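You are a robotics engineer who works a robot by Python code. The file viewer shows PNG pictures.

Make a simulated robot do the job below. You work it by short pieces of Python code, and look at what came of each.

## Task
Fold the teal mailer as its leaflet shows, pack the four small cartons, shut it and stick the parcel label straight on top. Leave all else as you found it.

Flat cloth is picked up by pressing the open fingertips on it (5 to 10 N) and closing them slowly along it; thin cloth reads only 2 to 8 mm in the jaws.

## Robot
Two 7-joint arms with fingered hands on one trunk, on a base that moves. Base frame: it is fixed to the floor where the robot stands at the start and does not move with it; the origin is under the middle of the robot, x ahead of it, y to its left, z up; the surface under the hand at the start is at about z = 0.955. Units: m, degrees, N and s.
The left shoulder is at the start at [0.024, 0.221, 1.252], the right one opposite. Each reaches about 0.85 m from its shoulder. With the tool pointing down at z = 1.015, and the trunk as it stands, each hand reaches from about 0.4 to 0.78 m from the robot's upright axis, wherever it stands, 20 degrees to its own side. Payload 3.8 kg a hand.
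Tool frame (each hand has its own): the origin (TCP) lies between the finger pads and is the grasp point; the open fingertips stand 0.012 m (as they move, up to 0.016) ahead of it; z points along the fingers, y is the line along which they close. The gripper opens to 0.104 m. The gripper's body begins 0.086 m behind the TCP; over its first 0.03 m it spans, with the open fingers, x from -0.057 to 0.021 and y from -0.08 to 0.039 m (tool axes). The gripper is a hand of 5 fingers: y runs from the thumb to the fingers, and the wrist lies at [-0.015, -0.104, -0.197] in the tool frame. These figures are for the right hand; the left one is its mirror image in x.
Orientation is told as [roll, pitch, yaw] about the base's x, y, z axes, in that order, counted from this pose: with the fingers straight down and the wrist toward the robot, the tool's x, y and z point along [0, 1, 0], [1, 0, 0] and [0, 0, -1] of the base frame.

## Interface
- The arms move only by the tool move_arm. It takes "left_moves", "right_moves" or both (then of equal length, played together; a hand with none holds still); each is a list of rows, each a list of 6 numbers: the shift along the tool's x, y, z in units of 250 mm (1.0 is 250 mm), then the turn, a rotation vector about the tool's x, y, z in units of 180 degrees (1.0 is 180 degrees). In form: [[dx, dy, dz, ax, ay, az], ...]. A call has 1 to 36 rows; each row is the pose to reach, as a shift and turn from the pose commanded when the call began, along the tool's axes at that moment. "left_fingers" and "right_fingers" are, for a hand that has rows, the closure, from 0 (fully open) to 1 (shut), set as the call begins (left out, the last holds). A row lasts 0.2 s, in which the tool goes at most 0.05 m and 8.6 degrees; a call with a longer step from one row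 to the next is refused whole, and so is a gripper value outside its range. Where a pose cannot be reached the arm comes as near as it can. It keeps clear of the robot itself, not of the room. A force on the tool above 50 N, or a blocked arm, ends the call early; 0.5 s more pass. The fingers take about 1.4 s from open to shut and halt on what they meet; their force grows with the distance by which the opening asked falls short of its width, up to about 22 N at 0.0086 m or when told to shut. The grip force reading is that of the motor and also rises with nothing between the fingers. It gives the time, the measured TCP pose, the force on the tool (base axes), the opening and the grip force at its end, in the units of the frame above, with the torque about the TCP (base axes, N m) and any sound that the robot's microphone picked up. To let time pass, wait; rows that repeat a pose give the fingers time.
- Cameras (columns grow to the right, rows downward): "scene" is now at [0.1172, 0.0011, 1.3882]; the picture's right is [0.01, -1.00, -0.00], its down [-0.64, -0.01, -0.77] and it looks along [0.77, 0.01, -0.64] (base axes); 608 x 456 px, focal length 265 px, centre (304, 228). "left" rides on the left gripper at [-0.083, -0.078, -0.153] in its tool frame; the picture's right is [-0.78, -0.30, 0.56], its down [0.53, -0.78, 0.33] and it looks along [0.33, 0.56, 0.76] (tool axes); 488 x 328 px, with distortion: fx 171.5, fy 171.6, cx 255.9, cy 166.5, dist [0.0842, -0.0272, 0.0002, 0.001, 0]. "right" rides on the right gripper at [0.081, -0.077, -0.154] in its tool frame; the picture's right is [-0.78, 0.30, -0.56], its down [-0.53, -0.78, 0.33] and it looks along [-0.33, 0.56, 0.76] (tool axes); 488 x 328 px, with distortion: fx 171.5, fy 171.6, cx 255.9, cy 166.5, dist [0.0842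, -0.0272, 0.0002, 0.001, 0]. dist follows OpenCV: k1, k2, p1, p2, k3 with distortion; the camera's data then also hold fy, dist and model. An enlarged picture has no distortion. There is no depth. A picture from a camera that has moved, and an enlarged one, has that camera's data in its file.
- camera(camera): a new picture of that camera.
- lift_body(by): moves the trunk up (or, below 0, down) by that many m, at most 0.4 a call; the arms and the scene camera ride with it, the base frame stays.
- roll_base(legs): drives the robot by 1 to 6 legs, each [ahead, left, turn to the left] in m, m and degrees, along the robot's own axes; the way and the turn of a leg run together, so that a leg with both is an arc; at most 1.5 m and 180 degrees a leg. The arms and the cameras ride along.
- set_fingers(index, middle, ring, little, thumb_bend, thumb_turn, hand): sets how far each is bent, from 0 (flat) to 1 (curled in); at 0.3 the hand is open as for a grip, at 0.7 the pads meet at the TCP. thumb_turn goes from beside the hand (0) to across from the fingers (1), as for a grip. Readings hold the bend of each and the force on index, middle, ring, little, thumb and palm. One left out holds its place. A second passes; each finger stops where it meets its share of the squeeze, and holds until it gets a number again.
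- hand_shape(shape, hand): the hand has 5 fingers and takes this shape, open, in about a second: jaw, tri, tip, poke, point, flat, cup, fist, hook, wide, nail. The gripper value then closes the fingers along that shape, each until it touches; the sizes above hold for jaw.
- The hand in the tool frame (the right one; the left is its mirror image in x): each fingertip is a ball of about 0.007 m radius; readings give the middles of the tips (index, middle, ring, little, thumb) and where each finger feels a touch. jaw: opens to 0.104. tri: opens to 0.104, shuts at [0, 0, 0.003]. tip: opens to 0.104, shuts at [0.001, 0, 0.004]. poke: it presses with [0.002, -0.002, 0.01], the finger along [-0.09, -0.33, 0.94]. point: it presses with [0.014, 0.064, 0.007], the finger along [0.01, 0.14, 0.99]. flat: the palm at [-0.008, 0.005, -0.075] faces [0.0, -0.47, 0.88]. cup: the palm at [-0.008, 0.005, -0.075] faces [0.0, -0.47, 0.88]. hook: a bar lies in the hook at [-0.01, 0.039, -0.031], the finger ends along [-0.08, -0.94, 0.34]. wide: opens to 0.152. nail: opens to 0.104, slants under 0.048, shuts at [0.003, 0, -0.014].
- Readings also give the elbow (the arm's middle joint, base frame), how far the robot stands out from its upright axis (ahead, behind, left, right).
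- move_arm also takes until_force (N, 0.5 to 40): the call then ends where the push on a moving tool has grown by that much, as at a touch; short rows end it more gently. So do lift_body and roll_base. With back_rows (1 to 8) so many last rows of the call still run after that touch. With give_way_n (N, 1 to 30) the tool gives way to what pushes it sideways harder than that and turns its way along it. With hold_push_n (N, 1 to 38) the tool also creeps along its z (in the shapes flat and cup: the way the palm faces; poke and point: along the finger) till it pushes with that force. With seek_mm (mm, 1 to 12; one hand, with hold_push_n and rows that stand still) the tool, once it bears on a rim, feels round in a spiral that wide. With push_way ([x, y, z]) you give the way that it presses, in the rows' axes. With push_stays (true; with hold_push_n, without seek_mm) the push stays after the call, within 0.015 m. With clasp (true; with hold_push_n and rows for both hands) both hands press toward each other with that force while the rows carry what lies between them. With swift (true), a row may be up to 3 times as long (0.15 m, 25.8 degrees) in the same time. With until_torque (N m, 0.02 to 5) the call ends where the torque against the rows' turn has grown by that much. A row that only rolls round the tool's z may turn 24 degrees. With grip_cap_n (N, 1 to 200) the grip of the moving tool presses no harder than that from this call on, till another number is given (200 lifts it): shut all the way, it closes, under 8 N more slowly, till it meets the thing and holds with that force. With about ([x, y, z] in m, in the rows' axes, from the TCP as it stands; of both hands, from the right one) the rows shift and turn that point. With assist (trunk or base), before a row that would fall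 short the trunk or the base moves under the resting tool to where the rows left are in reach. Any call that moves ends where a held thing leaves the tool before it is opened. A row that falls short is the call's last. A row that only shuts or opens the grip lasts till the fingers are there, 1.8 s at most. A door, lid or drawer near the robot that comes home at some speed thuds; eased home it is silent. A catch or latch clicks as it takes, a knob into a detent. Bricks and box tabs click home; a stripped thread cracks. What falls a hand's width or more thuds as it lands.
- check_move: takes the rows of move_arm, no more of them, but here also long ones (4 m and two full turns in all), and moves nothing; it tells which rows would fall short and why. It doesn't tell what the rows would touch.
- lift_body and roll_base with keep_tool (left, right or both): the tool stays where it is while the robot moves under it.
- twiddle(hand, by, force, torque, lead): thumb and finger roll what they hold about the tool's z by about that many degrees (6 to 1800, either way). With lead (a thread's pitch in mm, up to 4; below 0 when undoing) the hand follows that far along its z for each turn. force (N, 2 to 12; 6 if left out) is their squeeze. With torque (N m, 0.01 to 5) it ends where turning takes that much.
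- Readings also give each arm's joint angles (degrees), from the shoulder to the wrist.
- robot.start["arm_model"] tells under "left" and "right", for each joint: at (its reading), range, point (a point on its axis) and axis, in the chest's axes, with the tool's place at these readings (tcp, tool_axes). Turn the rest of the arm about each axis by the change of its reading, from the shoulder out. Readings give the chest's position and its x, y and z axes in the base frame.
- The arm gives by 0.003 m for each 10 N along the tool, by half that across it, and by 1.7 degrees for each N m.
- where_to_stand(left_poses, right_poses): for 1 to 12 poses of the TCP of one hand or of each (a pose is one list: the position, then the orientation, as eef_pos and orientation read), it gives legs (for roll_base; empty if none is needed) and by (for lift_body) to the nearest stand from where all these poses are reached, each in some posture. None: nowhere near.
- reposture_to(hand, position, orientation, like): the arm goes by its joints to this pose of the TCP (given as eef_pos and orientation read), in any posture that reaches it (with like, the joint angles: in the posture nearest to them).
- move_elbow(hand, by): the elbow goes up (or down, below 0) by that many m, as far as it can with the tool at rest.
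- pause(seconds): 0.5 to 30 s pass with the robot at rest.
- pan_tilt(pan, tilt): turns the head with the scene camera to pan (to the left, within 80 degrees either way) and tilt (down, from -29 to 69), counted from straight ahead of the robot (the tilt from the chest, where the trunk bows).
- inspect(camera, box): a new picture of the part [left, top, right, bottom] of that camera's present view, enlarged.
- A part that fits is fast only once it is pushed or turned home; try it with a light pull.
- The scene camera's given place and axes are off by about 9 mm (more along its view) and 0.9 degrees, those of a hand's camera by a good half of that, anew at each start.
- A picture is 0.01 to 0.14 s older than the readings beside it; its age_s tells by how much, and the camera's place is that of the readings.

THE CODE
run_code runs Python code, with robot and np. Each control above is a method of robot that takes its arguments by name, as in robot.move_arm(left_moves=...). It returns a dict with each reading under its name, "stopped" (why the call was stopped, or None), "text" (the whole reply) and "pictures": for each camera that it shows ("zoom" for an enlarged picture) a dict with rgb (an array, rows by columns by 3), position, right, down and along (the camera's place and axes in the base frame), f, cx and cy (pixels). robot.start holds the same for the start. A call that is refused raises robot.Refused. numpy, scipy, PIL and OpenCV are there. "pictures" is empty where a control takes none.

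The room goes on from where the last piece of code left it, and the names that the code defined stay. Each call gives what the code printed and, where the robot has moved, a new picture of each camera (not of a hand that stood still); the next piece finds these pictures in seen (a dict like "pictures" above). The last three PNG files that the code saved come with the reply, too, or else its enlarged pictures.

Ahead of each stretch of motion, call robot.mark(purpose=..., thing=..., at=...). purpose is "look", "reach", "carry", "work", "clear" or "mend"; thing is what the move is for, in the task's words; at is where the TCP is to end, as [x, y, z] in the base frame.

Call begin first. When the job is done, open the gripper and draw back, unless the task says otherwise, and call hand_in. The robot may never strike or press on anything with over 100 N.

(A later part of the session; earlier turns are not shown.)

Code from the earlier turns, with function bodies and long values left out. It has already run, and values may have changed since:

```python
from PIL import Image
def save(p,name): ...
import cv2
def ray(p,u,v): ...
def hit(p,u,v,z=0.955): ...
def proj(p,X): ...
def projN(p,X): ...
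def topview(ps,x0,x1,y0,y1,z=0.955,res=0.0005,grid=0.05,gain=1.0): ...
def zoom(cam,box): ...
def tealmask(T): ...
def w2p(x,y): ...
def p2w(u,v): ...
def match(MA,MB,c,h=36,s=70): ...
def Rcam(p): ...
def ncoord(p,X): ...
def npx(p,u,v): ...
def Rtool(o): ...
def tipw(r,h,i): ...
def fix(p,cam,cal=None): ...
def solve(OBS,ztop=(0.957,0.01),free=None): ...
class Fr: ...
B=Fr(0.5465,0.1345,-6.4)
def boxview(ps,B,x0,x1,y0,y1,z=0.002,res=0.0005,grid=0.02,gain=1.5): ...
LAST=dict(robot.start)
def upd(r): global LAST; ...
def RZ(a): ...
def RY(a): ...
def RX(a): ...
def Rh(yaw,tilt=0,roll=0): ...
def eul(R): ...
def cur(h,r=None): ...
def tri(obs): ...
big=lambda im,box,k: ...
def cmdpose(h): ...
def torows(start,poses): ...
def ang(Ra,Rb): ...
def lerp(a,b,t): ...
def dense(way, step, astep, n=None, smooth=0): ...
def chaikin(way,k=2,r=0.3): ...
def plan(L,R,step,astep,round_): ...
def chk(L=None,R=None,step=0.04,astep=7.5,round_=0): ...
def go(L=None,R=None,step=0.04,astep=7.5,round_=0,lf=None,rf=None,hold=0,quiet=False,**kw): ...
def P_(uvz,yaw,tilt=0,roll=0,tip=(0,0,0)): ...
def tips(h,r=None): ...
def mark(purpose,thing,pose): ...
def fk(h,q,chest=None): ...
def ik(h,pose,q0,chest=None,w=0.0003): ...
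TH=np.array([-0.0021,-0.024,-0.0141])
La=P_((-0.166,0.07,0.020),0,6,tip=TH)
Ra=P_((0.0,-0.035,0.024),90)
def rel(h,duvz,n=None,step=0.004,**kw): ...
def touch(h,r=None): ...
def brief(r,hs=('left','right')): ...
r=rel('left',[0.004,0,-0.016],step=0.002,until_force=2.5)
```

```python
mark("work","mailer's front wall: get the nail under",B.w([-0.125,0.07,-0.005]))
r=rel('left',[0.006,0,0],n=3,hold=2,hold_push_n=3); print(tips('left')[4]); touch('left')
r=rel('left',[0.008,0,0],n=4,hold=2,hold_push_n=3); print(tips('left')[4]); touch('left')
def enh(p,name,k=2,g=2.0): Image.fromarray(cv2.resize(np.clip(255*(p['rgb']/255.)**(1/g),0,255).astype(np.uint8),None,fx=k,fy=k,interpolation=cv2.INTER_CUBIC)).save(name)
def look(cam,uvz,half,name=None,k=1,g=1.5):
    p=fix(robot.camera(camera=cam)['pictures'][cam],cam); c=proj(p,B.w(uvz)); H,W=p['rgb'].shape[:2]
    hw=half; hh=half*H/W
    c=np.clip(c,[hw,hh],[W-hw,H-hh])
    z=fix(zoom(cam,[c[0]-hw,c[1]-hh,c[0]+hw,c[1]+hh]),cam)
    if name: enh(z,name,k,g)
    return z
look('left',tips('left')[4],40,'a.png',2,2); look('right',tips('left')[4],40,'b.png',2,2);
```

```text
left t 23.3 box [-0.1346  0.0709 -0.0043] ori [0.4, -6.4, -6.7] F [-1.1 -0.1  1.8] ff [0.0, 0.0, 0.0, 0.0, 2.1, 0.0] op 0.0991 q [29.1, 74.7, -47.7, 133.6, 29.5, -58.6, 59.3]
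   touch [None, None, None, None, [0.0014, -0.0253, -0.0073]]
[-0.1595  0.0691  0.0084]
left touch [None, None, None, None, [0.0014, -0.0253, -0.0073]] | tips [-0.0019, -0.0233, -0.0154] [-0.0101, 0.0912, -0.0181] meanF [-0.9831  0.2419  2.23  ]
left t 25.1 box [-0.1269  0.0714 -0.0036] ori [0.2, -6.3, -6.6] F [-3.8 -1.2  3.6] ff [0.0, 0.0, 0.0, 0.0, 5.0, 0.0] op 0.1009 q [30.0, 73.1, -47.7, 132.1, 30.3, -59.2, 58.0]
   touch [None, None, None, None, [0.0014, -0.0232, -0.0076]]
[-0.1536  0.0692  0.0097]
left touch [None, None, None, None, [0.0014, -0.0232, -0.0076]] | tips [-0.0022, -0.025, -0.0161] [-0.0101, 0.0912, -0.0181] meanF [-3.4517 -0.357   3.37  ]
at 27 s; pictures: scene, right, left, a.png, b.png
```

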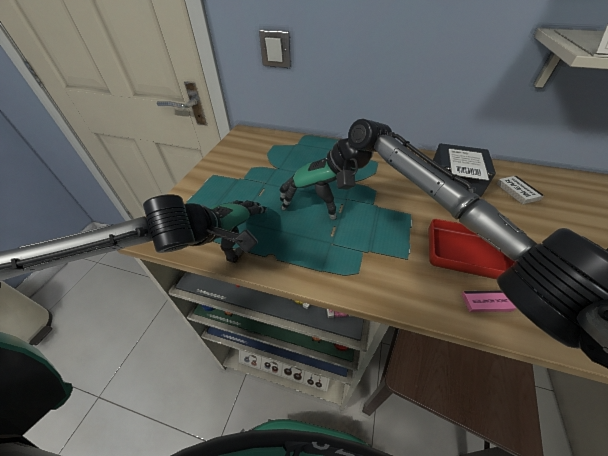

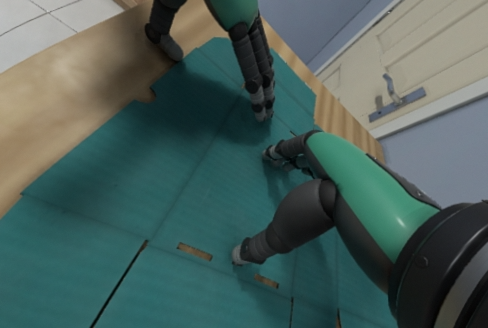

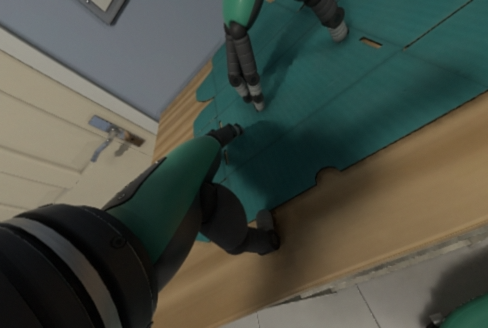

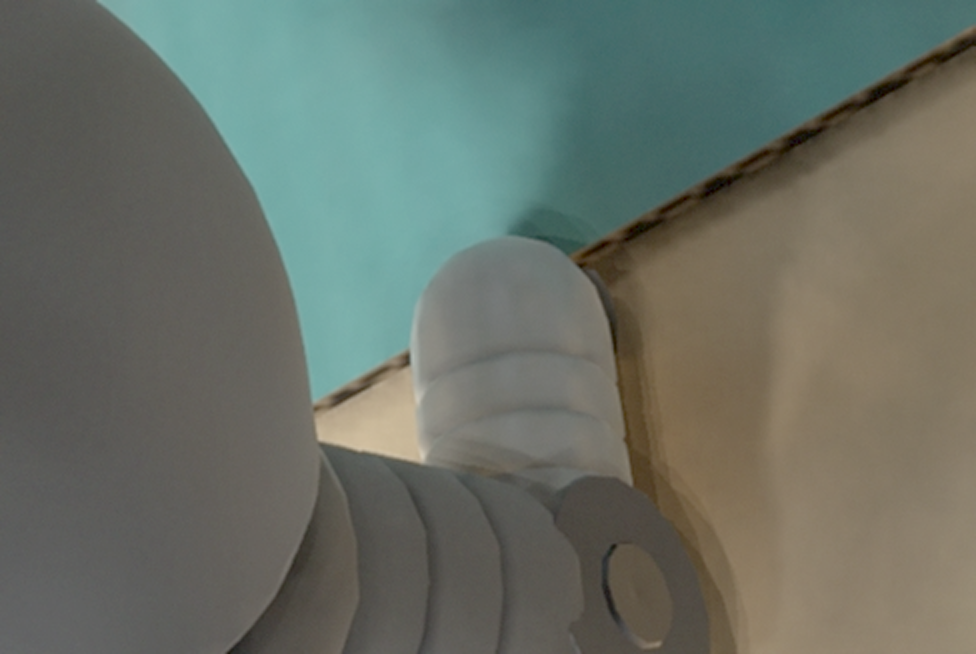

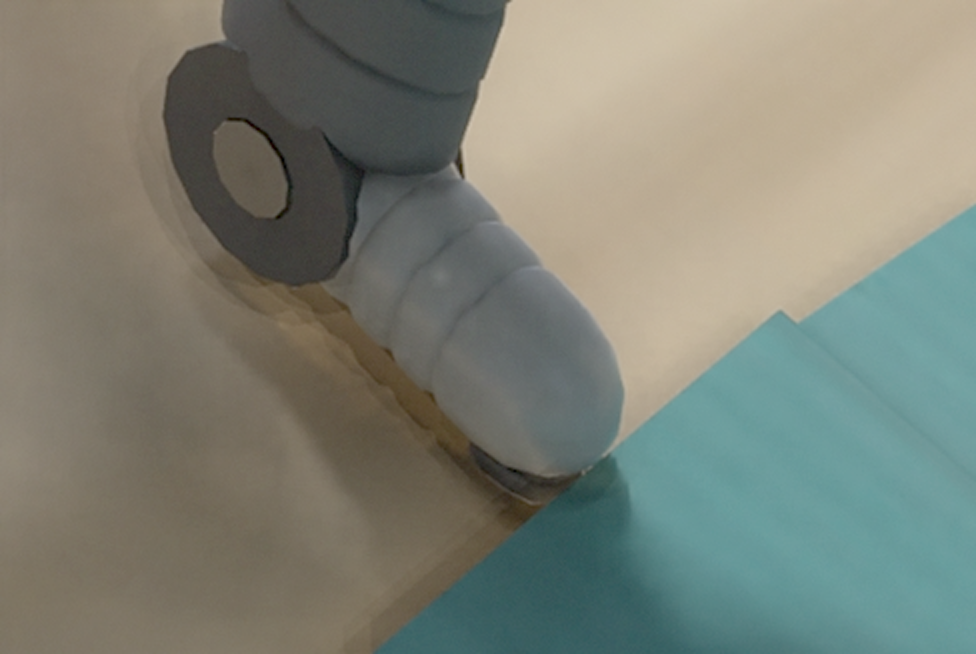

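```python
r=rel('left',[0.005,0,0],n=3,hold=2,hold_push_n=3); print(tips('left')[4]); touch('left'); print(r['right_wrist_force'],r['right_finger forces'])
look('left',tips('left')[4],40,'a.png',2,2); look('right',tips('left')[4],40,'b.png',2,2);
```

```text
left t 30.2 box [-0.1228  0.0703 -0.0038] ori [0.3, -6.3, -6.6] F [-6.1 -0.4  2.9] ff [0.1, 0.0, 0.0, 0.0, 8.2, 0.1] op 0.1036 q [30.6, 72.2, -47.6, 131.3, 30.7, -59.6, 57.1]
   touch [None, None, None, None, [0.0021, -0.0248, -0.0065]]
[-0.1518  0.0696  0.007 ]
left touch [None, None, None, None, [0.0021, -0.0248, -0.0065]] | tips [-0.0008, -0.0276, -0.0139] [-0.0101, 0.0912, -0.0181] meanF [-5.9094  0.2025  1.73  ]
[1.5, -1.5, 8.8] [0.1, 8.4, 0.1, 0.0, 0.6, 0.0]
at 30 s; pictures: scene, left, a.png, b.png
```

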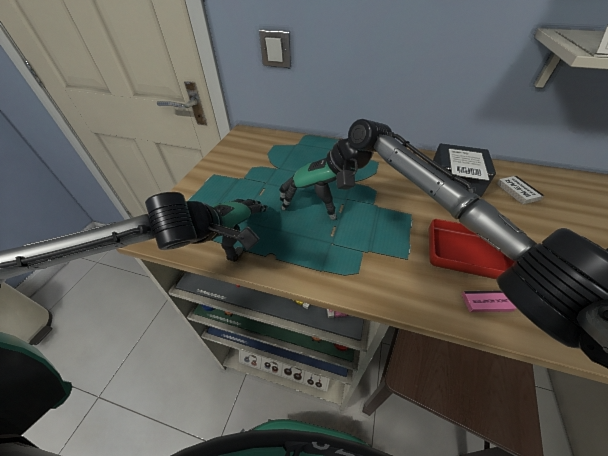

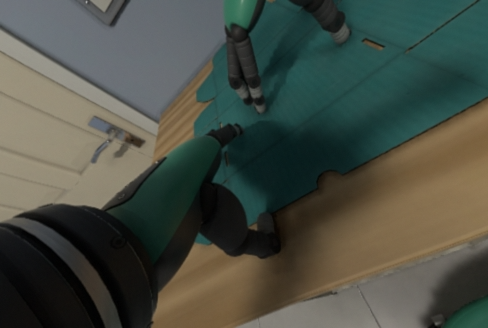

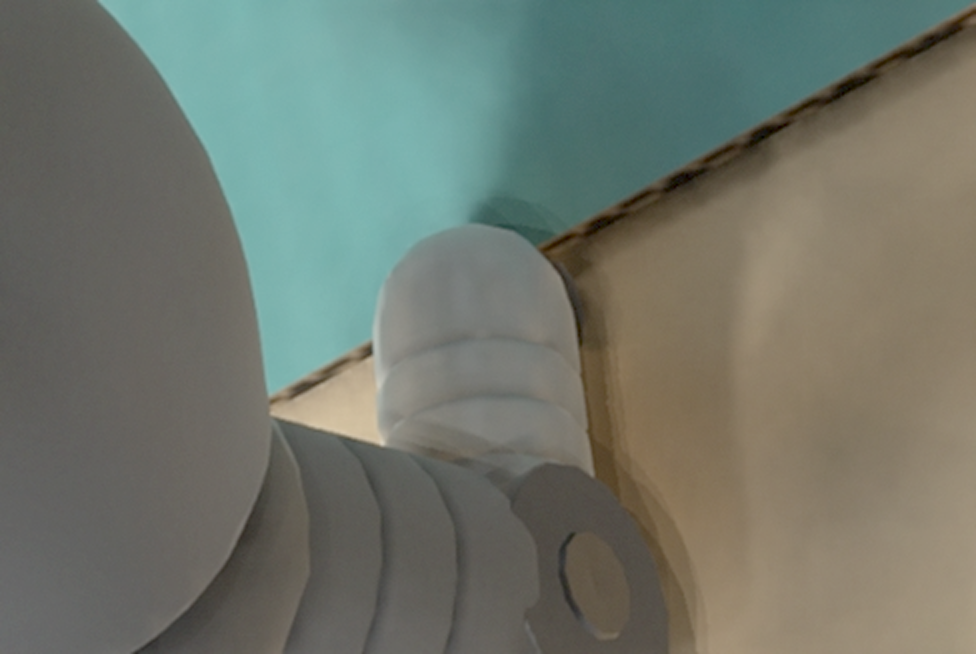

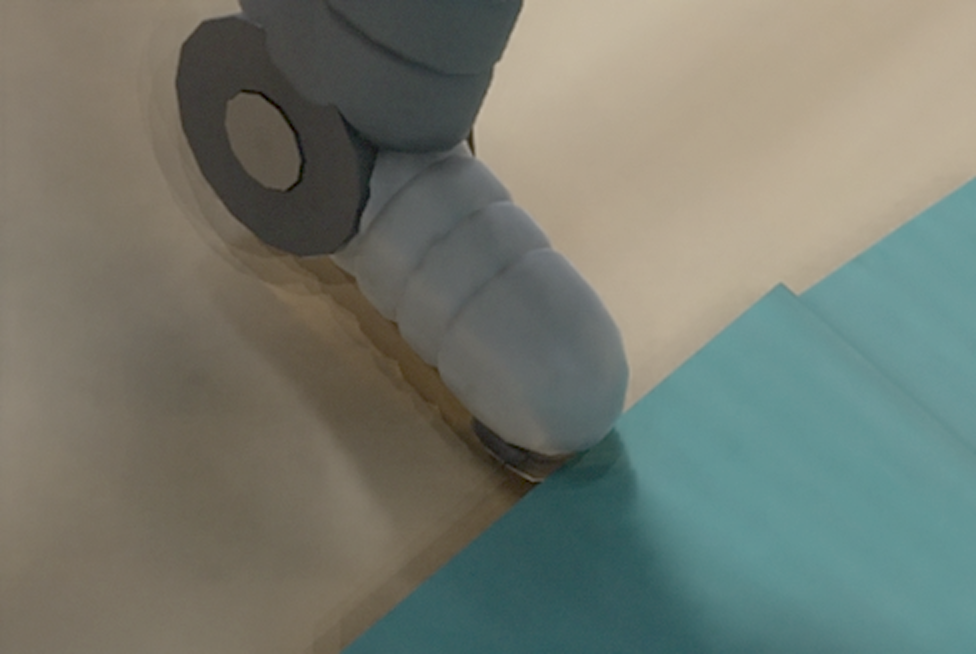

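```python
mark("work","mailer's front wall: lift its edge",B.w([-0.121,0.07,0.008]))
p,R=cur('left')
rows=[[float(x) for x in R.T@(B.R@np.array([0.075*(1-np.cos(t))+0.0008*min(1,t/0.05),0,0.075*np.sin(t)]))/0.25]+[0,0,0] for t in np.radians(np.linspace(1.5,10,6))]
r=upd(robot.move_arm(left_moves=rows+[rows[-1]]*2)); brief(r); print(tips('left')[4]); touch('left')
look('left',tips('left')[4],50,'a.png',2,2); look('right',tips('left')[4],50,'b.png',2,2);
```

```text
left t 32.0 box [-0.1188  0.0711  0.0085] ori [0.2, -6.5, -6.6] F [ 0.2 -0.3  0.2] ff [0.1, 0.0, 0.1, 0.0, 0.1, 0.1] op 0.099 q [31.9, 72.1, -46.7, 131.6, 32.7, -60.7, 56.2]
right t 32.0 box [-0.0001 -0.0336  0.0126] ori [-0.4, -1.0, 83.3] F [ 1.5 -0.1  9.9] ff [0.0, 9.2, 0.2, 0.1, 0.9, 0.0] op 0.0986 q [68.3, 5.6, -63.2, 58.7, 80.8, -66.3, -41.9]
   touch [None, [-0.0086, 0.0621, 0.0108], None, None, [-0.0003, -0.06, 0.0078]]
[-0.1437  0.0689  0.0208]
left touch None | tips [-0.0022, -0.0234, -0.0151] [-0.0101, 0.0912, -0.0181] meanF [-0.3625  0.2713 -0.12  ]
at 32 s; pictures: scene, left, a.png, b.png
```

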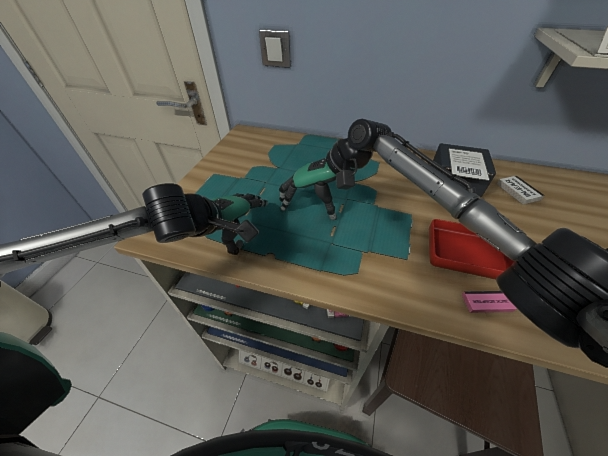

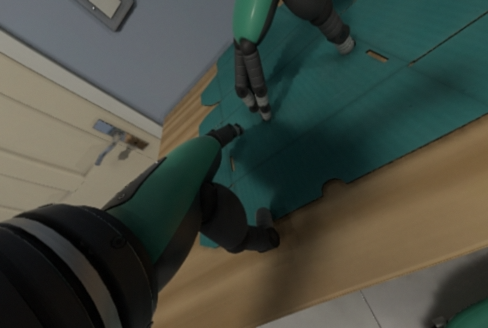

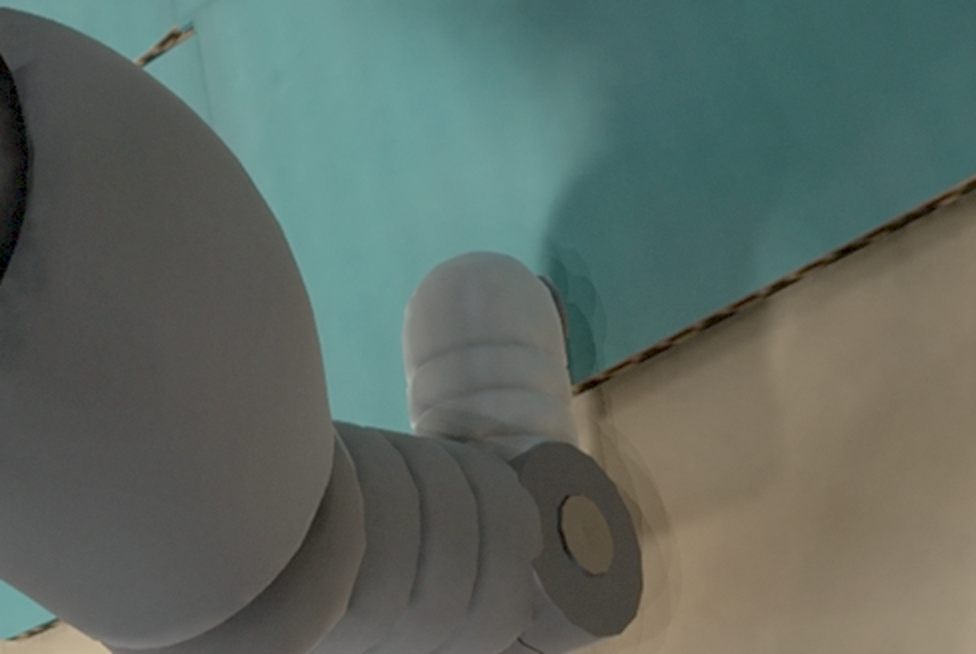

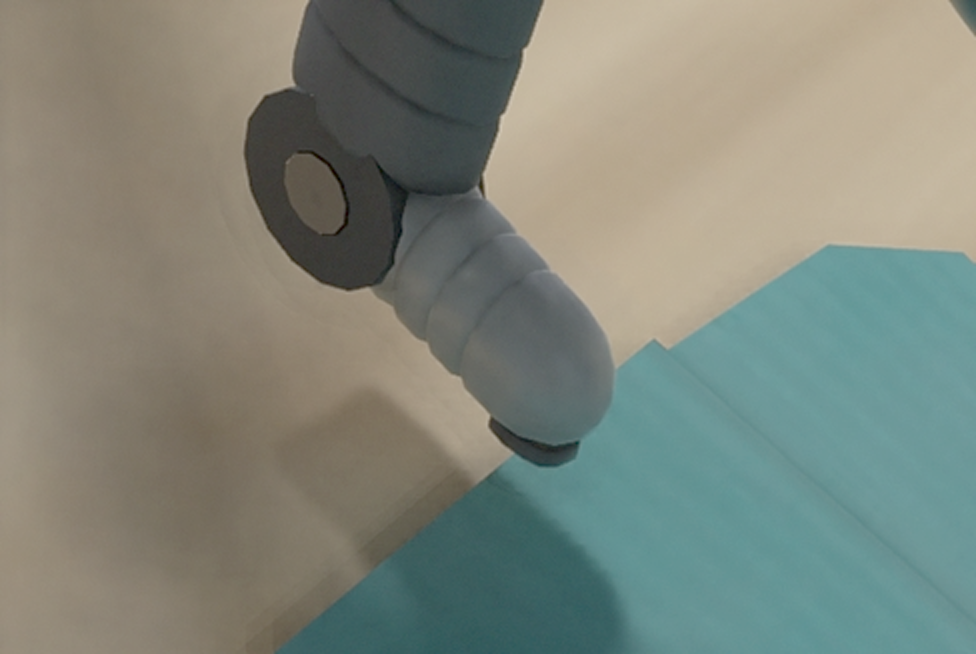

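```python
def chest_at(dx,dy=0,dyaw=0,dz=0):
    c=np.array(LAST['chest position']); A=np.array(LAST['chest axes']).T; o=np.r_[LAST['robot x, y, heading'][:2],0]
    return o+RZ(dyaw)@(c-o)+[dx,dy,dz],RZ(dyaw)@A
FT=np.array([-0.0107,0.102,-0.016])  # right flat middle tip
def mir(h,t): return np.array(t,float)*([-1,1,1] if h=='left' else [1,1,1])
qL=LAST['left_joint angles']; qR=LAST['right_joint angles']
for dist in (0.0,0.03,0.05,0.07):
    ch=chest_at(dist); print('closer by',dist)
    for n,h,pose,q0 in [('thumb under','left',P_((-0.135,0.06,-0.015),-20,15,tip=TH),qL),('thumb under0','left',P_((-0.135,0.06,-0.015),0,10,tip=TH),qL),('pinch','left',P_((-0.074,0.03,0.055),0,0),qL),
        ('spat','right',P_((0.135,-0.09,0.012),85,30,tip=FT),qR),('spat2','right',P_((0.06,-0.09,0.06),85,30,tip=FT),qR),('Lside','left',P_((0,0.12,0.06),-90,30,tip=mir('left',FT)),[60,40,-55,70,95,-85,-70])]:
        q,e1,e2=ik(h,pose,q0,ch); print('  ',n,q.round(0),round(e1,4),round(e2,1),'wrist',B.l(fk(h,q,ch)[2][5]).round(3),'elbow',B.l(fk(h,q,ch)[2][3]).round(3))
```

```text
closer by 0.0
   thumb under [ 28.  76. -51. 126.  32. -32.  42.] 0.0 0.0 wrist [-0.247  0.119  0.141] elbow [-0.504  0.309  0.22 ]
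   thumb under0 [ 28.  69. -49. 129.  21. -57.  60.] 0.0 0.0 wrist [-0.246  0.077  0.151] elbow [-0.488  0.297  0.19 ]
   pinch [ 48.  55. -48. 122.  43. -79.  48.] 0.0 0.0 wrist [-0.179  0.045  0.252] elbow [-0.41   0.268  0.181]
   spat [  67.    4.  -34.   11.  104.  -69. -102.] 0.0091 2.7 wrist [ 0.097 -0.358  0.071] elbow [-0.208 -0.387  0.191]
   spat2 [ 44.  19. -30.  65.  95. -67. -72.] 0.0 0.0 wrist [ 0.041 -0.359  0.114] elbow [-0.268 -0.472  0.104]
   Lside [  72.   32.  -55.   11.  121. -104. -117.] 0.0225 7.0 wrist [-0.036  0.369  0.133] elbow [-0.297  0.188  0.22 ]
closer by 0.03
   thumb under [ 24.  81. -51. 131.  25. -31.  50.] 0.0 0.0 wrist [-0.247  0.119  0.141] elbow [-0.489  0.318  0.241]
   thumb under0 [ 24.  73. -49. 134.  18. -57.  66.] 0.0 0.0 wrist [-0.246  0.077  0.151] elbow [-0.474  0.308  0.207]
   pinch [ 45.  59. -47. 128.  43. -80.  51.] 0.0 0.0 wrist [-0.179  0.045  0.252] elbow [-0.398  0.281  0.185]
   spat [ 58.  11. -36.  30. 105. -69. -93.] 0.0 0.0 wrist [ 0.116 -0.359  0.066] elbow [-0.197 -0.419  0.151]
   spat2 [ 39.  24. -31.  75.  96. -65. -68.] 0.0 0.0 wrist [ 0.041 -0.359  0.114] elbow [-0.259 -0.492  0.091]
   Lside [  70.   33.  -56.   11.  123. -108. -117.] 0.0109 3.3 wrist [-0.015  0.38   0.123] elbow [-0.271  0.195  0.215]
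closer by 0.05
   thumb under [ 23.  85. -52. 135.  19. -30.  57.] 0.0 0.0 wrist [-0.247  0.119  0.141] elbow [-0.478  0.323  0.256]
   thumb under0 [ 22.  77. -50. 138.  15. -56.  69.] 0.0 0.0 wrist [-0.246  0.077  0.151] elbow [-0.463  0.315  0.22 ]
   pinch [ 43.  61. -47. 133.  43. -80.  54.] 0.0 0.0 wrist [-0.179  0.045  0.252] elbow [-0.389  0.29   0.19 ]
   spat [ 51.  16. -36.  45. 103. -66. -86.] 0.0 0.0 wrist [ 0.116 -0.359  0.066] elbow [-0.197 -0.444  0.124]
   spat2 [ 34.  25. -28.  82.  93. -65. -66.] 0.0 0.0 wrist [ 0.041 -0.359  0.114] elbow [-0.256 -0.498  0.08 ]
   Lside [  69.   33.  -53.   11.  121. -111. -118.] 0.0031 0.9 wrist [-0.001  0.387  0.117] elbow [-0.254  0.199  0.212]
closer by 0.07
   thumb under [ 22.  88. -54. 138.  12. -30.  64.] 0.0 0.0 wrist [-0.247  0.119  0.141] elbow [-0.466  0.327  0.272]
   thumb under0 [ 21.  80. -51. 141.  12. -56.  73.] 0.0 0.0 wrist [-0.246  0.077  0.151] elbow [-0.451  0.321  0.234]
   pinch [ 41.  64. -46. 137.  42. -80.  56.] 0.0 0.0 wrist [-0.179  0.045  0.252] elbow [-0.381  0.298  0.195]
   spat [ 46.  20. -36.  55. 103. -64. -82.] 0.0 0.0 wrist [ 0.116 -0.359  0.066] elbow [-0.194 -0.463  0.109]
   spat2 [ 34.  31. -34.  87.  98. -59. -64.] 0.0 0.0 wrist [ 0.041 -0.359  0.114] elbow [-0.243 -0.524  0.089]
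   Lside [  57.   41.  -38.   32.  116. -109. -109.] 0.0 0.0 wrist [0.004 0.389 0.114] elbow [-0.277  0.233  0.182]
at 32 s; pictures: none, as the robot has not moved
```

```python
mark("carry","mailer: slide it over the table's front edge",cur('right')[0]+B.R@[-0.168,0,0])
r=upd(robot.roll_base(legs=[[-0.167,0.0187,0]])); brief(r); print(r['robot x, y, heading'],r.get('right_still pressing with'))
def scene_tiles(B,pts,half=55):
    S=robot.camera(camera='scene')['pictures']['scene']; s=fix(S,'scene'); out=[s]
    for X in pts:
        c=np.clip(proj(s,B.w(X)),[half,half*.75],[608-half,456-half*.75])
        out.append(fix(zoom('scene',[c[0]-half,c[1]-half*.75,c[0]+half,c[1]+half*.75]),'scene'))
    return out
B0=B; B=Fr(*(B0.w([-0.168,0,0])[:2]),-6.4)
ps=scene_tiles(B,[(u,v,0) for u in (0.28,0.08,-0.08) for v in (-0.18,0,0.18)])
Image.fromarray(boxview(ps,B,-0.18,0.38,-0.30,0.30,z=0.0028)).save('a.png')
```

```text
left t 34.1 box [-0.2918  0.0711  0.0083] ori [0.2, -6.5, -6.5] F [-1.1 -0.2 -0.4] ff [0.0, 0.1, 0.0, 0.1, 0.0, 0.0] op 0.0989 q [31.8, 72.2, -46.7, 131.7, 32.6, -60.7, 56.3]
right t 34.1 box [-0.1743 -0.0344  0.0098] ori [-0.2, -0.6, 83.9] F [-2.2 -1.9  7.8] ff [0.0, 7.7, 0.0, 0.1, 0.0, 0.1] op 0.0973 q [68.2, 5.6, -63.3, 58.6, 80.9, -66.6, -42.2]
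   touch [None, [-0.0085, 0.0612, 0.0108], None, None, None]
[-0.1749, 0.0172, 0.4] None
at 34 s; pictures: scene, right, left, a.png
```

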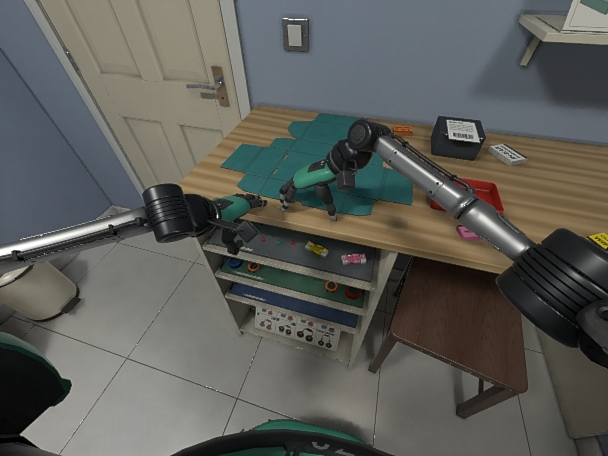

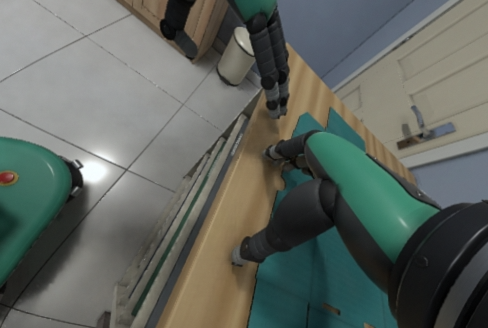

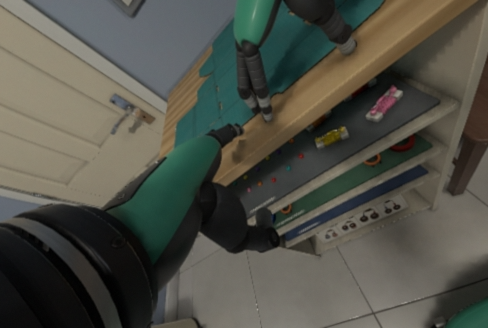

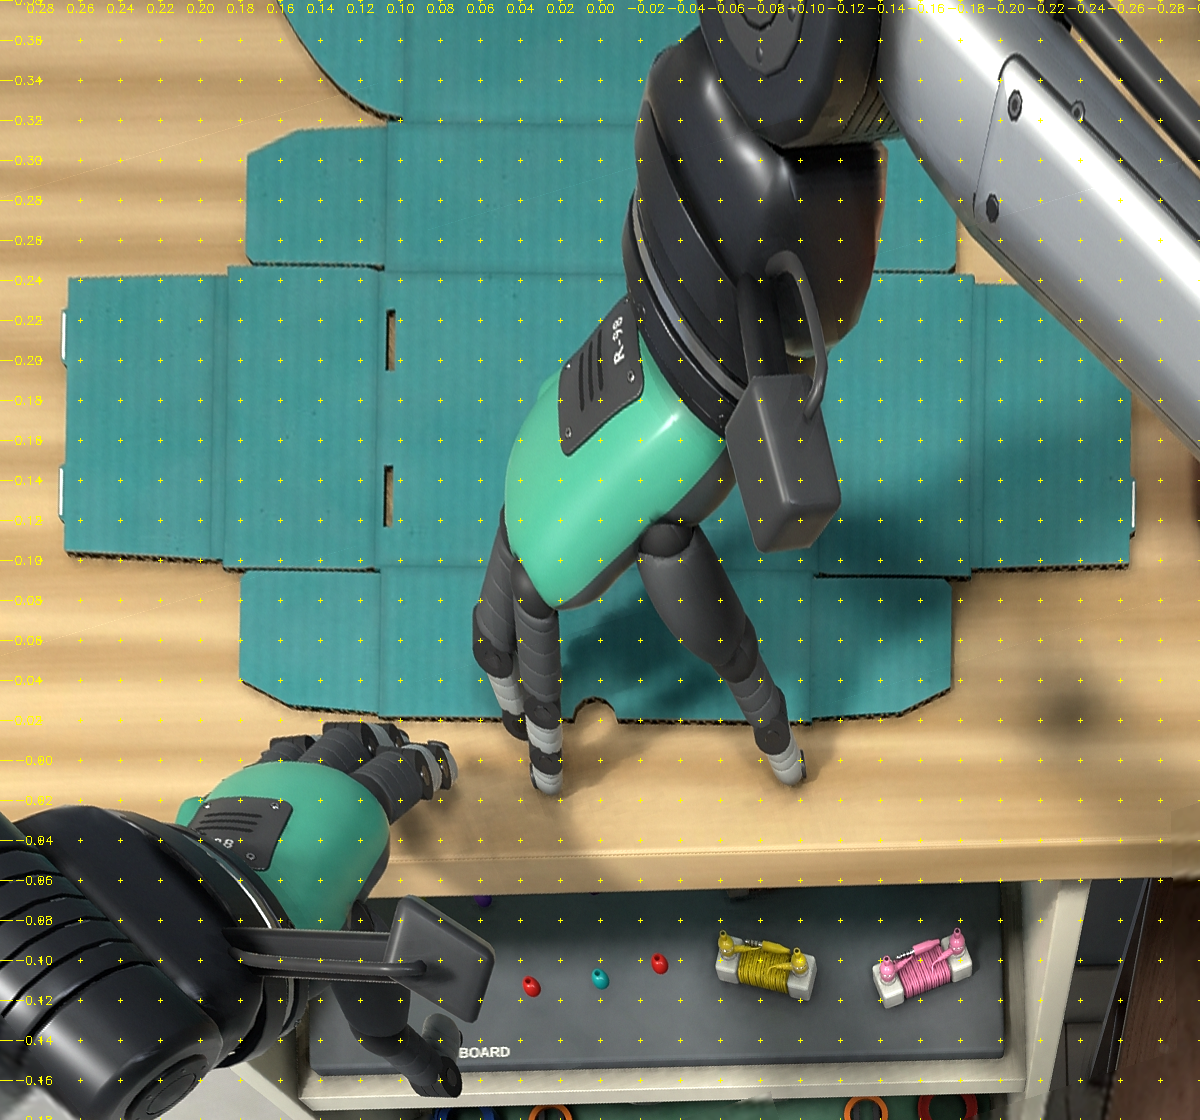

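```python
B=B0
pl,Rl=cur('left')
Ra=P_((-0.16,-0.16,0.06),88,-5,tip=FT); Rup=(cur('right')[0]+[0,-0.01,0.04],cur('right')[1])
La=(pl+[0,0,0.04],Rl)
r=chk([La],[Rup,Ra],round_=0.3)
mark("mend","mailer: new hold with flat pads",Ra)
r=go([La],[Rup,Ra],round_=0.3)
r=upd(robot.hand_shape(shape='flat',hand='right')); print(r['right_fingertips'],r['right_bend'])
def roll_to(x,y,hd,**kw):
    x0,y0,h0=LAST['robot x, y, heading']; dh=hd-h0
    d=RZ(-(h0+dh/2))@np.array([x-x0,y-y0,0]); k=1 if abs(dh)<1e-3 else np.radians(dh/2)/np.sin(np.radians(dh/2))
    r=upd(robot.roll_base(legs=[[float(d[0]*k),float(d[1]*k),float(dh)]],**kw)); brief(r); print('base',r['robot x, y, heading']); return r
tgt=B0.w([-0.168-0.485,0,0]); print(tgt)
r=roll_to(tgt[0],tgt[1],-6.4)
upd(robot.pan_tilt(pan=0,tilt=45))
print(LAST['right_fingertips'],LAST['right_bend']); print(tips('right')); print(tips('left'))
ps=scene_tiles(B,[(u,v,0) for u in (0.28,0.08,-0.08) for v in (-0.18,0,0.18)],half=50)
Image.fromarray(boxview(ps,B,-0.22,0.40,-0.30,0.30,z=0.0028)).save('a.png')
```

```text
7 rows: every row is in reach
left fingertips at the last pose, as now bent (base frame): [[0.352, 0.218, 1.031], [0.364, 0.237, 1.027], [0.358, 0.259, 1.032], [0.341, 0.281, 1.046], [0.241, 0.238, 1.016]]
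right fingertips at the last pose, as now bent (base frame): [[0.346, -0.049, 1.003], [0.363, -0.051, 1.001], [0.38, -0.053, 1.005], [0.395, -0.055, 1.025], [0.335, -0.166, 1.015]]
left t 36.2 box [-0.2913  0.0698  0.0488] ori [0.3, -6.5, -6.5] F [ 0.  -0.4 -0.2] ff [0.0, 0.1, 0.0, 0.0, 0.0, 0.0] op 0.0989 q [35.7, 73.7, -43.2, 134.2, 39.8, -64.8, 54.1]
right t 36.2 box [-0.1717 -0.2641  0.055 ] ori [0.1, 4.8, 81.6] F [ 0.4  0.3 -0.2] ff [0.0, 0.1, 0.0, 0.0, 0.0, 0.1] op 0.0981 q [63.8, 38.9, -54.2, 85.2, 88.5, -80.3, -44.5]
[[0.0114, 0.0922, -0.0201], [-0.0119, 0.1011, -0.0143], [-0.032, 0.0925, -0.0194], [-0.0533, 0.0734, -0.0322], [0.0471, 0.0526, -0.0452]] [0.03, 0.04, 0.04, 0.04, 0.33, 0.15]
[-0.1024  0.2073  0.955 ]
left t 39.4 box [-0.2093  0.2182  0.049 ] ori [0.2, -6.5, -13.2] F [-0.2  0.7 -0.6] ff [0.0, 0.1, 0.0, 0.0, 0.0, 0.1] op 0.0989 q [35.7, 73.7, -43.2, 134.1, 39.8, -64.8, 54.1]
right t 39.4 box [-0.1301 -0.1279  0.0556] ori [0.0, 4.9, 75.0] F [ 0.5 -0.3 -0.7] ff [0.0, 0.1, 0.0, 0.0, 0.0, 0.0] op 0.0 q [63.8, 38.9, -54.3, 85.2, 88.4, -80.4, -44.4]
base [-0.0965, 0.2064, -6.6]
[[0.0107, 0.093, -0.0209], [-0.0106, 0.106, -0.0187], [-0.0312, 0.097, -0.0243], [-0.0539, 0.0738, -0.0348], [0.0399, 0.0575, -0.0469]] [0.01, 0.0, 0.0, 0.01, 0.7, 0.0]
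[[-0.1264 -0.0328  0.0684]
 [-0.1035 -0.0234  0.0651]
 [-0.0844 -0.0348  0.0714]
 [-0.0652 -0.0602  0.0839]
 [-0.1603 -0.0612  0.0973]]
[[-0.1225  0.198   0.0771]
 [-0.1106  0.2181  0.0724]
 [-0.1174  0.2389  0.0768]
 [-0.1335  0.2615  0.0905]
 [-0.2343  0.2193  0.0611]]
at 41 s; pictures: scene, right, left, a.png
```

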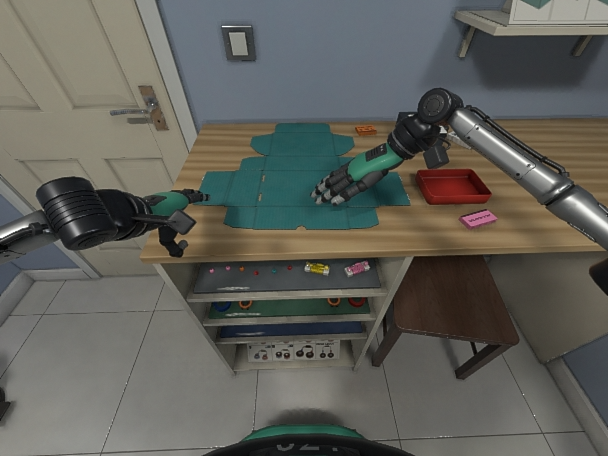

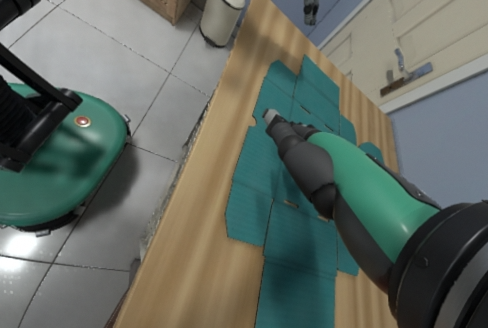

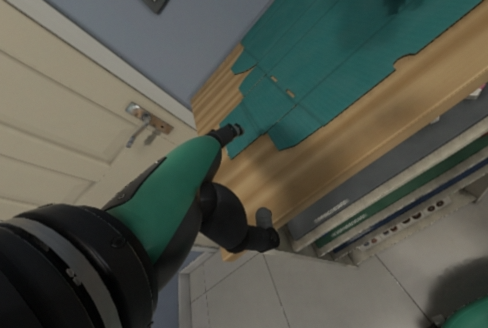

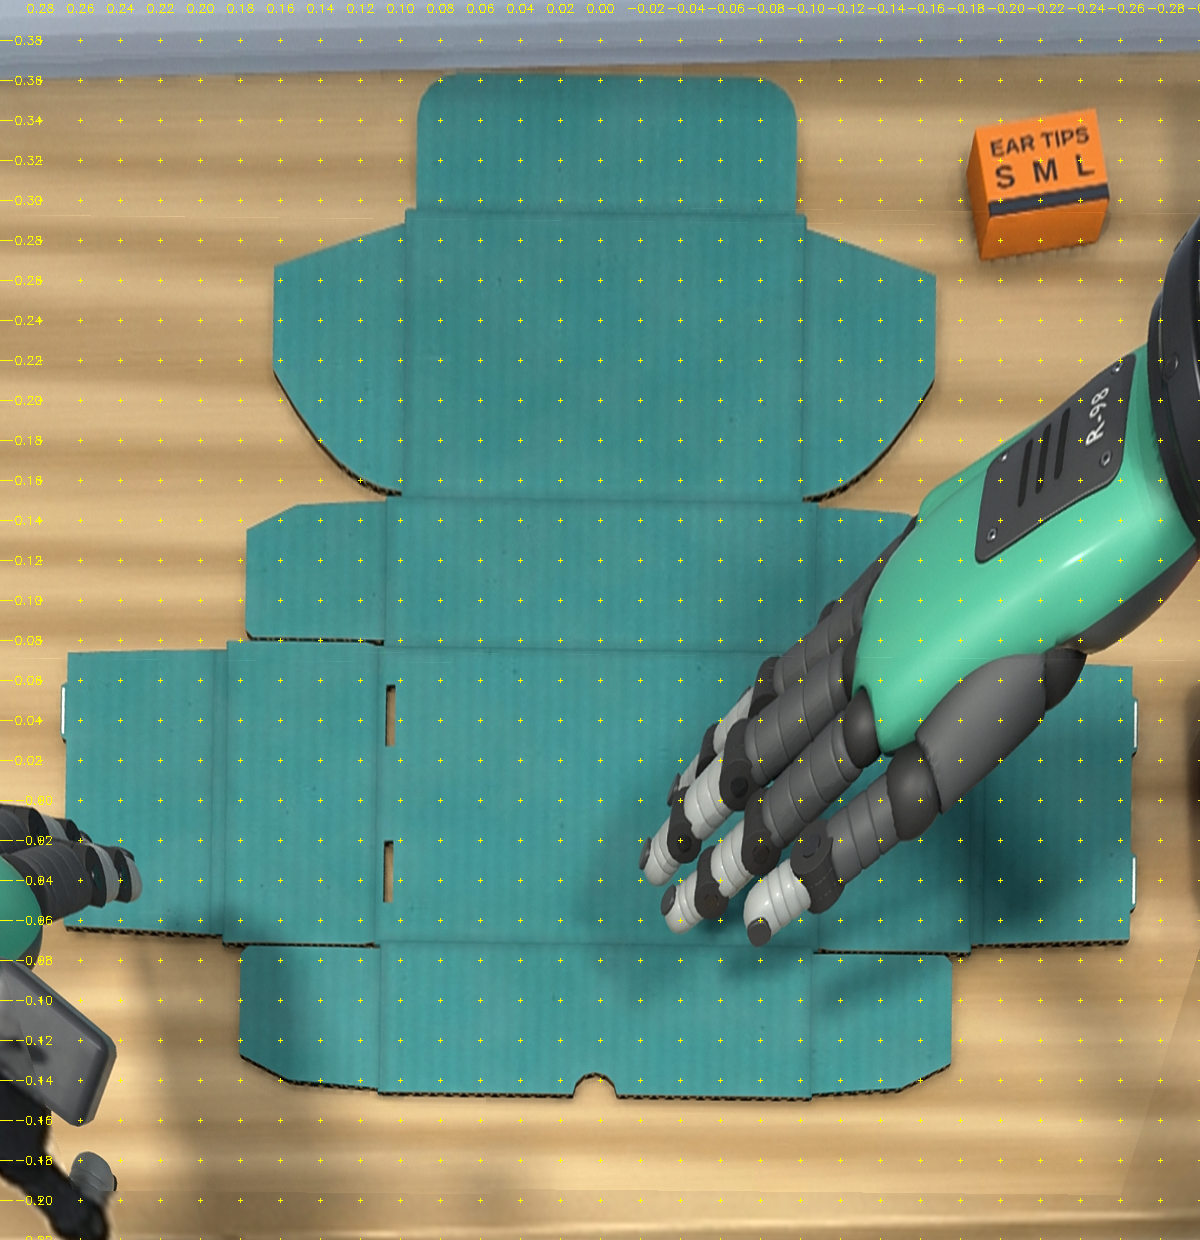

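```python
B=Fr(*(B0.w([0.002,0.0005,0])[:2]),-7.1)
FT=np.array([-0.0106,0.106,-0.0187])
Ra=P_((0.022,0.0,0.018),72,-6,tip=FT); Rm=P_((-0.01,-0.005,0.05),74,-6,tip=FT)
r=chk(None,[Rm,Ra],round_=0.3)
if 'every row' in r['text']:
    mark("reach","mailer's floor",Ra)
    r=go(None,[Rm,Ra],round_=0.3); print(tips('right'))
    r=rel('right',[0,0,-0.02],step=0.003,until_force=7); print(tips('right'))
```

```text
4 rows: every row is in reach
right fingertips at the last pose, as now bent (base frame): [[0.544, 0.129, 0.977], [0.57, 0.131, 0.973], [0.585, 0.115, 0.979], [0.596, 0.085, 0.992], [0.504, 0.111, 1.006]]
right t 41.8 box [-0.0217 -0.1001  0.0098] ori [0.4, 5.8, 64.9] F [ 0.   0.4 -0.5] ff [0.1, 0.0, 0.0, 0.0, 0.0, 0.0] op 0.0 q [72.6, 15.7, -56.6, 43.2, 81.7, -74.2, -53.5]
[[-0.0034 -0.0054  0.0206]
 [ 0.0216 -0.0014  0.0176]
 [ 0.0387 -0.0157  0.024 ]
 [ 0.0556 -0.0416  0.0369]
 [-0.0402 -0.029   0.0509]]
STOPPED: stopped in row 7 (right hand): the force on the tool changed by as much as was asked; the commanded pose now lies on the row's line, as far along as t
right t 44.1 box [-0.0219 -0.0999 -0.0044] ori [-0.1, 4.3, 64.7] F [ 0.3 -0.6  3.2] ff [0.0, 3.7, 0.0, 0.0, 0.0, 0.0] op 0.0 q [70.9, 15.6, -55.8, 42.7, 81.7, -72.1, -55.1]
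   touch [None, [-0.0116, 0.1071, -0.0151], None, None, None]
[[-0.0029 -0.0051  0.0112]
 [ 0.0229 -0.0006  0.008 ]
 [ 0.0385 -0.0161  0.0126]
 [ 0.0551 -0.0423  0.0253]
 [-0.0408 -0.0296  0.038 ]]
at 44 s; pictures: scene, right
```

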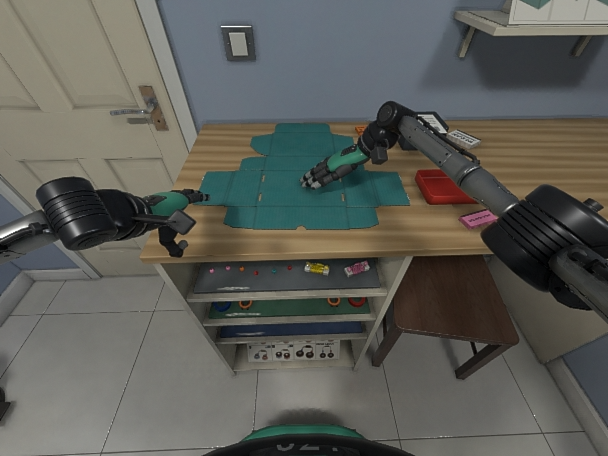

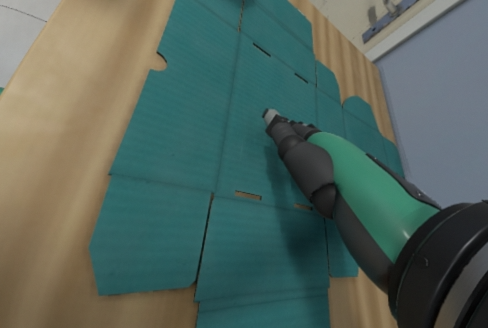

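```python
def down(h): return [float(x) for x in cur(h)[1].T@np.array([0,0,-1.])]
mark("carry","mailer: slide it over the table's front edge",cur('right')[0]+B.R@[-0.17,0,0])
p,R=cur('right'); d=R.T@(B.R@np.array([-0.04,0,0]))
rows=[[0]*6]*2+[[float(x) for x in d*(i+1)/4/0.25]+[0,0,0] for i in range(4)]
try: r=upd(robot.move_arm(right_moves=rows,hold_push_n=6,push_way=down('right'),push_stays=True))
except robot.Refused as e: print(e); r=upd(robot.move_arm(right_moves=rows,hold_push_n=6,push_stays=True))
brief(r,['right']); print(tips('right'))
ps=scene_tiles(B,[(u,v,0) for u in (0.05,-0.12) for v in (-0.15,0.15)],half=60)
Image.fromarray(boxview(ps,B,-0.26,0.16,-0.30,0.30,z=0.0028)).save('a.png')
```

```text
right t 45.9 box [-0.0596 -0.1008 -0.0024] ori [-0.4, 4.6, 64.4] F [ 1.9 -0.8  6.2] ff [1.1, 5.1, 0.1, 0.0, 0.0, 0.0] op 0.0 q [64.6, 25.0, -55.8, 63.6, 79.5, -71.9, -44.2]
   touch [[0.011, 0.0924, -0.0142], [-0.0111, 0.1063, -0.0148], None, None, None]
[[-0.0403 -0.0085  0.01  ]
 [-0.0157 -0.0026  0.0089]
 [ 0.0011 -0.0171  0.0143]
 [ 0.0175 -0.0433  0.0271]
 [-0.0784 -0.0302  0.0395]]
at 46 s; pictures: scene, right, a.png
```

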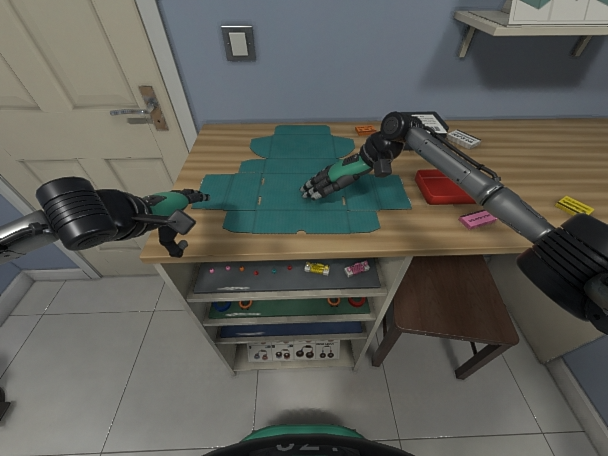

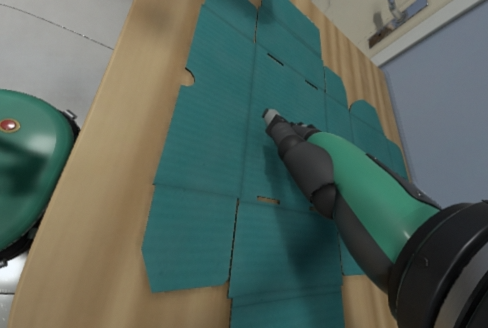

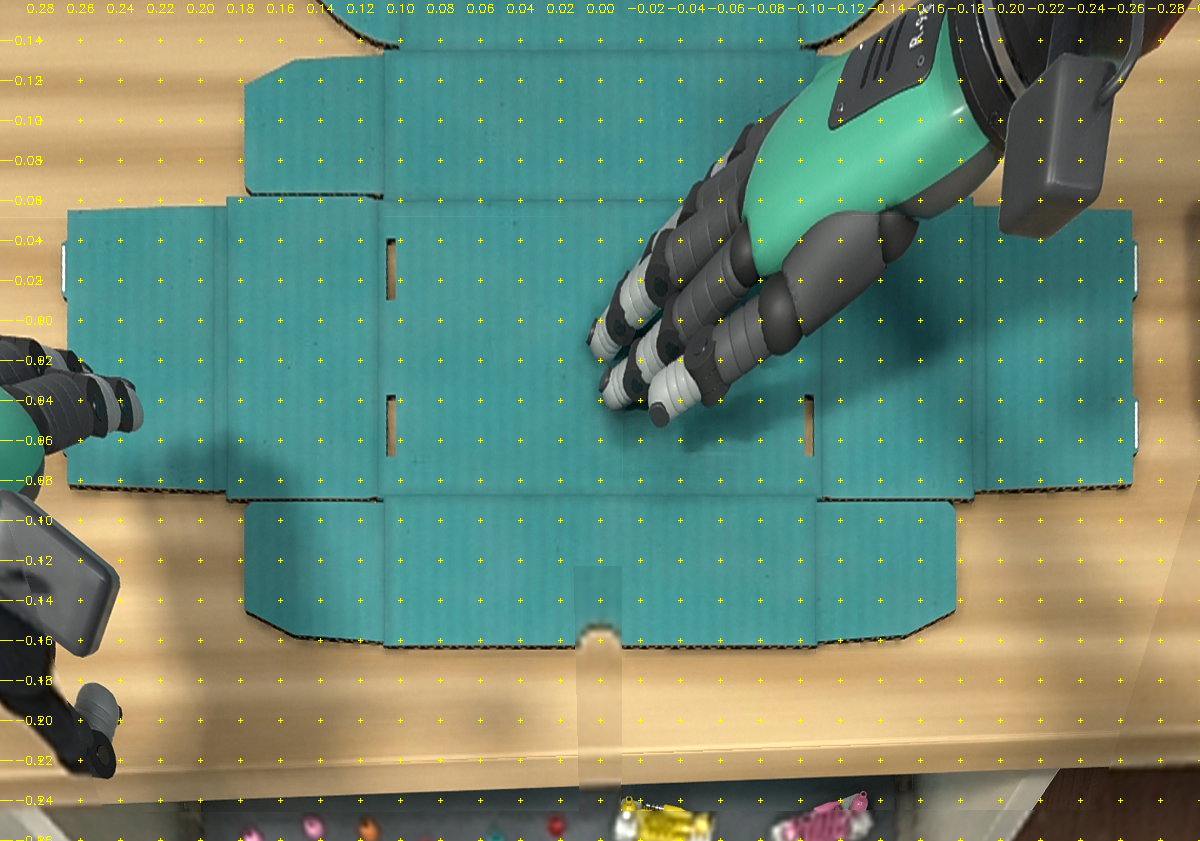

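```python
B1=B; BT=Fr(*(B1.w([-0.165,0,0])[:2]),-6.2); B=Fr(*(B1.w([-0.0135,0,0])[:2]),-7.1)
FTl=mir('left',FT)
mark("reach","mailer: rear edges of the side flaps",B.w([0.09,-0.22,0.01]))
r=upd(robot.hand_shape(shape='flat',hand='left'))
Ra=P_((0.092,-0.222,0.016),40,-12,tip=FT); La=P_((0.092,0.222,0.016),-15,-12,tip=FTl)
Rup=(cmdpose('right')[0]+[0,-0.01,0.035],cur('right')[1]); Rm=P_((0.08,-0.21,0.045),42,-12,tip=FT); Lm=P_((0.07,0.222,0.045),-15,-12,tip=FTl)
r=chk([Lm,La],[Rup,Rm,Ra],round_=0.3)
if 'every row' in r['text']:
    r=go([Lm,La],[Rup,Rm,Ra],round_=0.3); print(tips('left')); print(tips('right'))
```

```text
6 rows: every row is in reach
left fingertips at the last pose, as now bent (base frame): [[0.636, 0.328, 0.977], [0.653, 0.346, 0.97], [0.655, 0.368, 0.977], [0.647, 0.396, 0.994], [0.588, 0.309, 1.007]]
right fingertips at the last pose, as now bent (base frame): [[0.578, -0.081, 0.975], [0.6, -0.092, 0.97], [0.604, -0.115, 0.976], [0.602, -0.144, 0.993], [0.536, -0.074, 1.008]]
left t 48.5 box [-0.0145  0.2406  0.0187] ori [-0.3, 12.5, -22.1] F [ 0.  -0.9  0.5] ff [0.1, 0.0, 0.1, 0.1, 0.1, 0.0] op 0.0001 q [64.0, 34.3, -49.5, 66.6, 56.7, -75.6, 5.5]
right t 48.5 box [ 0.0048 -0.2795  0.0228] ori [-0.2, 13.2, 33.8] F [0.  0.4 0.4] ff [0.0, 0.0, 0.1, 0.0, 0.1, 0.0] op 0.0 q [72.1, 30.8, -52.9, 47.0, 71.7, -75.5, -32.6]
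[[0.078  0.2036 0.022 ]
 [0.091  0.2239 0.0145]
 [0.0909 0.2463 0.0204]
 [0.0778 0.2726 0.0373]
 [0.0382 0.1847 0.0524]]
[[ 0.0705 -0.208   0.0227]
 [ 0.0921 -0.2165  0.0178]
 [ 0.1008 -0.2375  0.0244]
 [ 0.1033 -0.2671  0.04  ]
 [ 0.029  -0.2056  0.0552]]
at 48 s; pictures: scene, right, left
```

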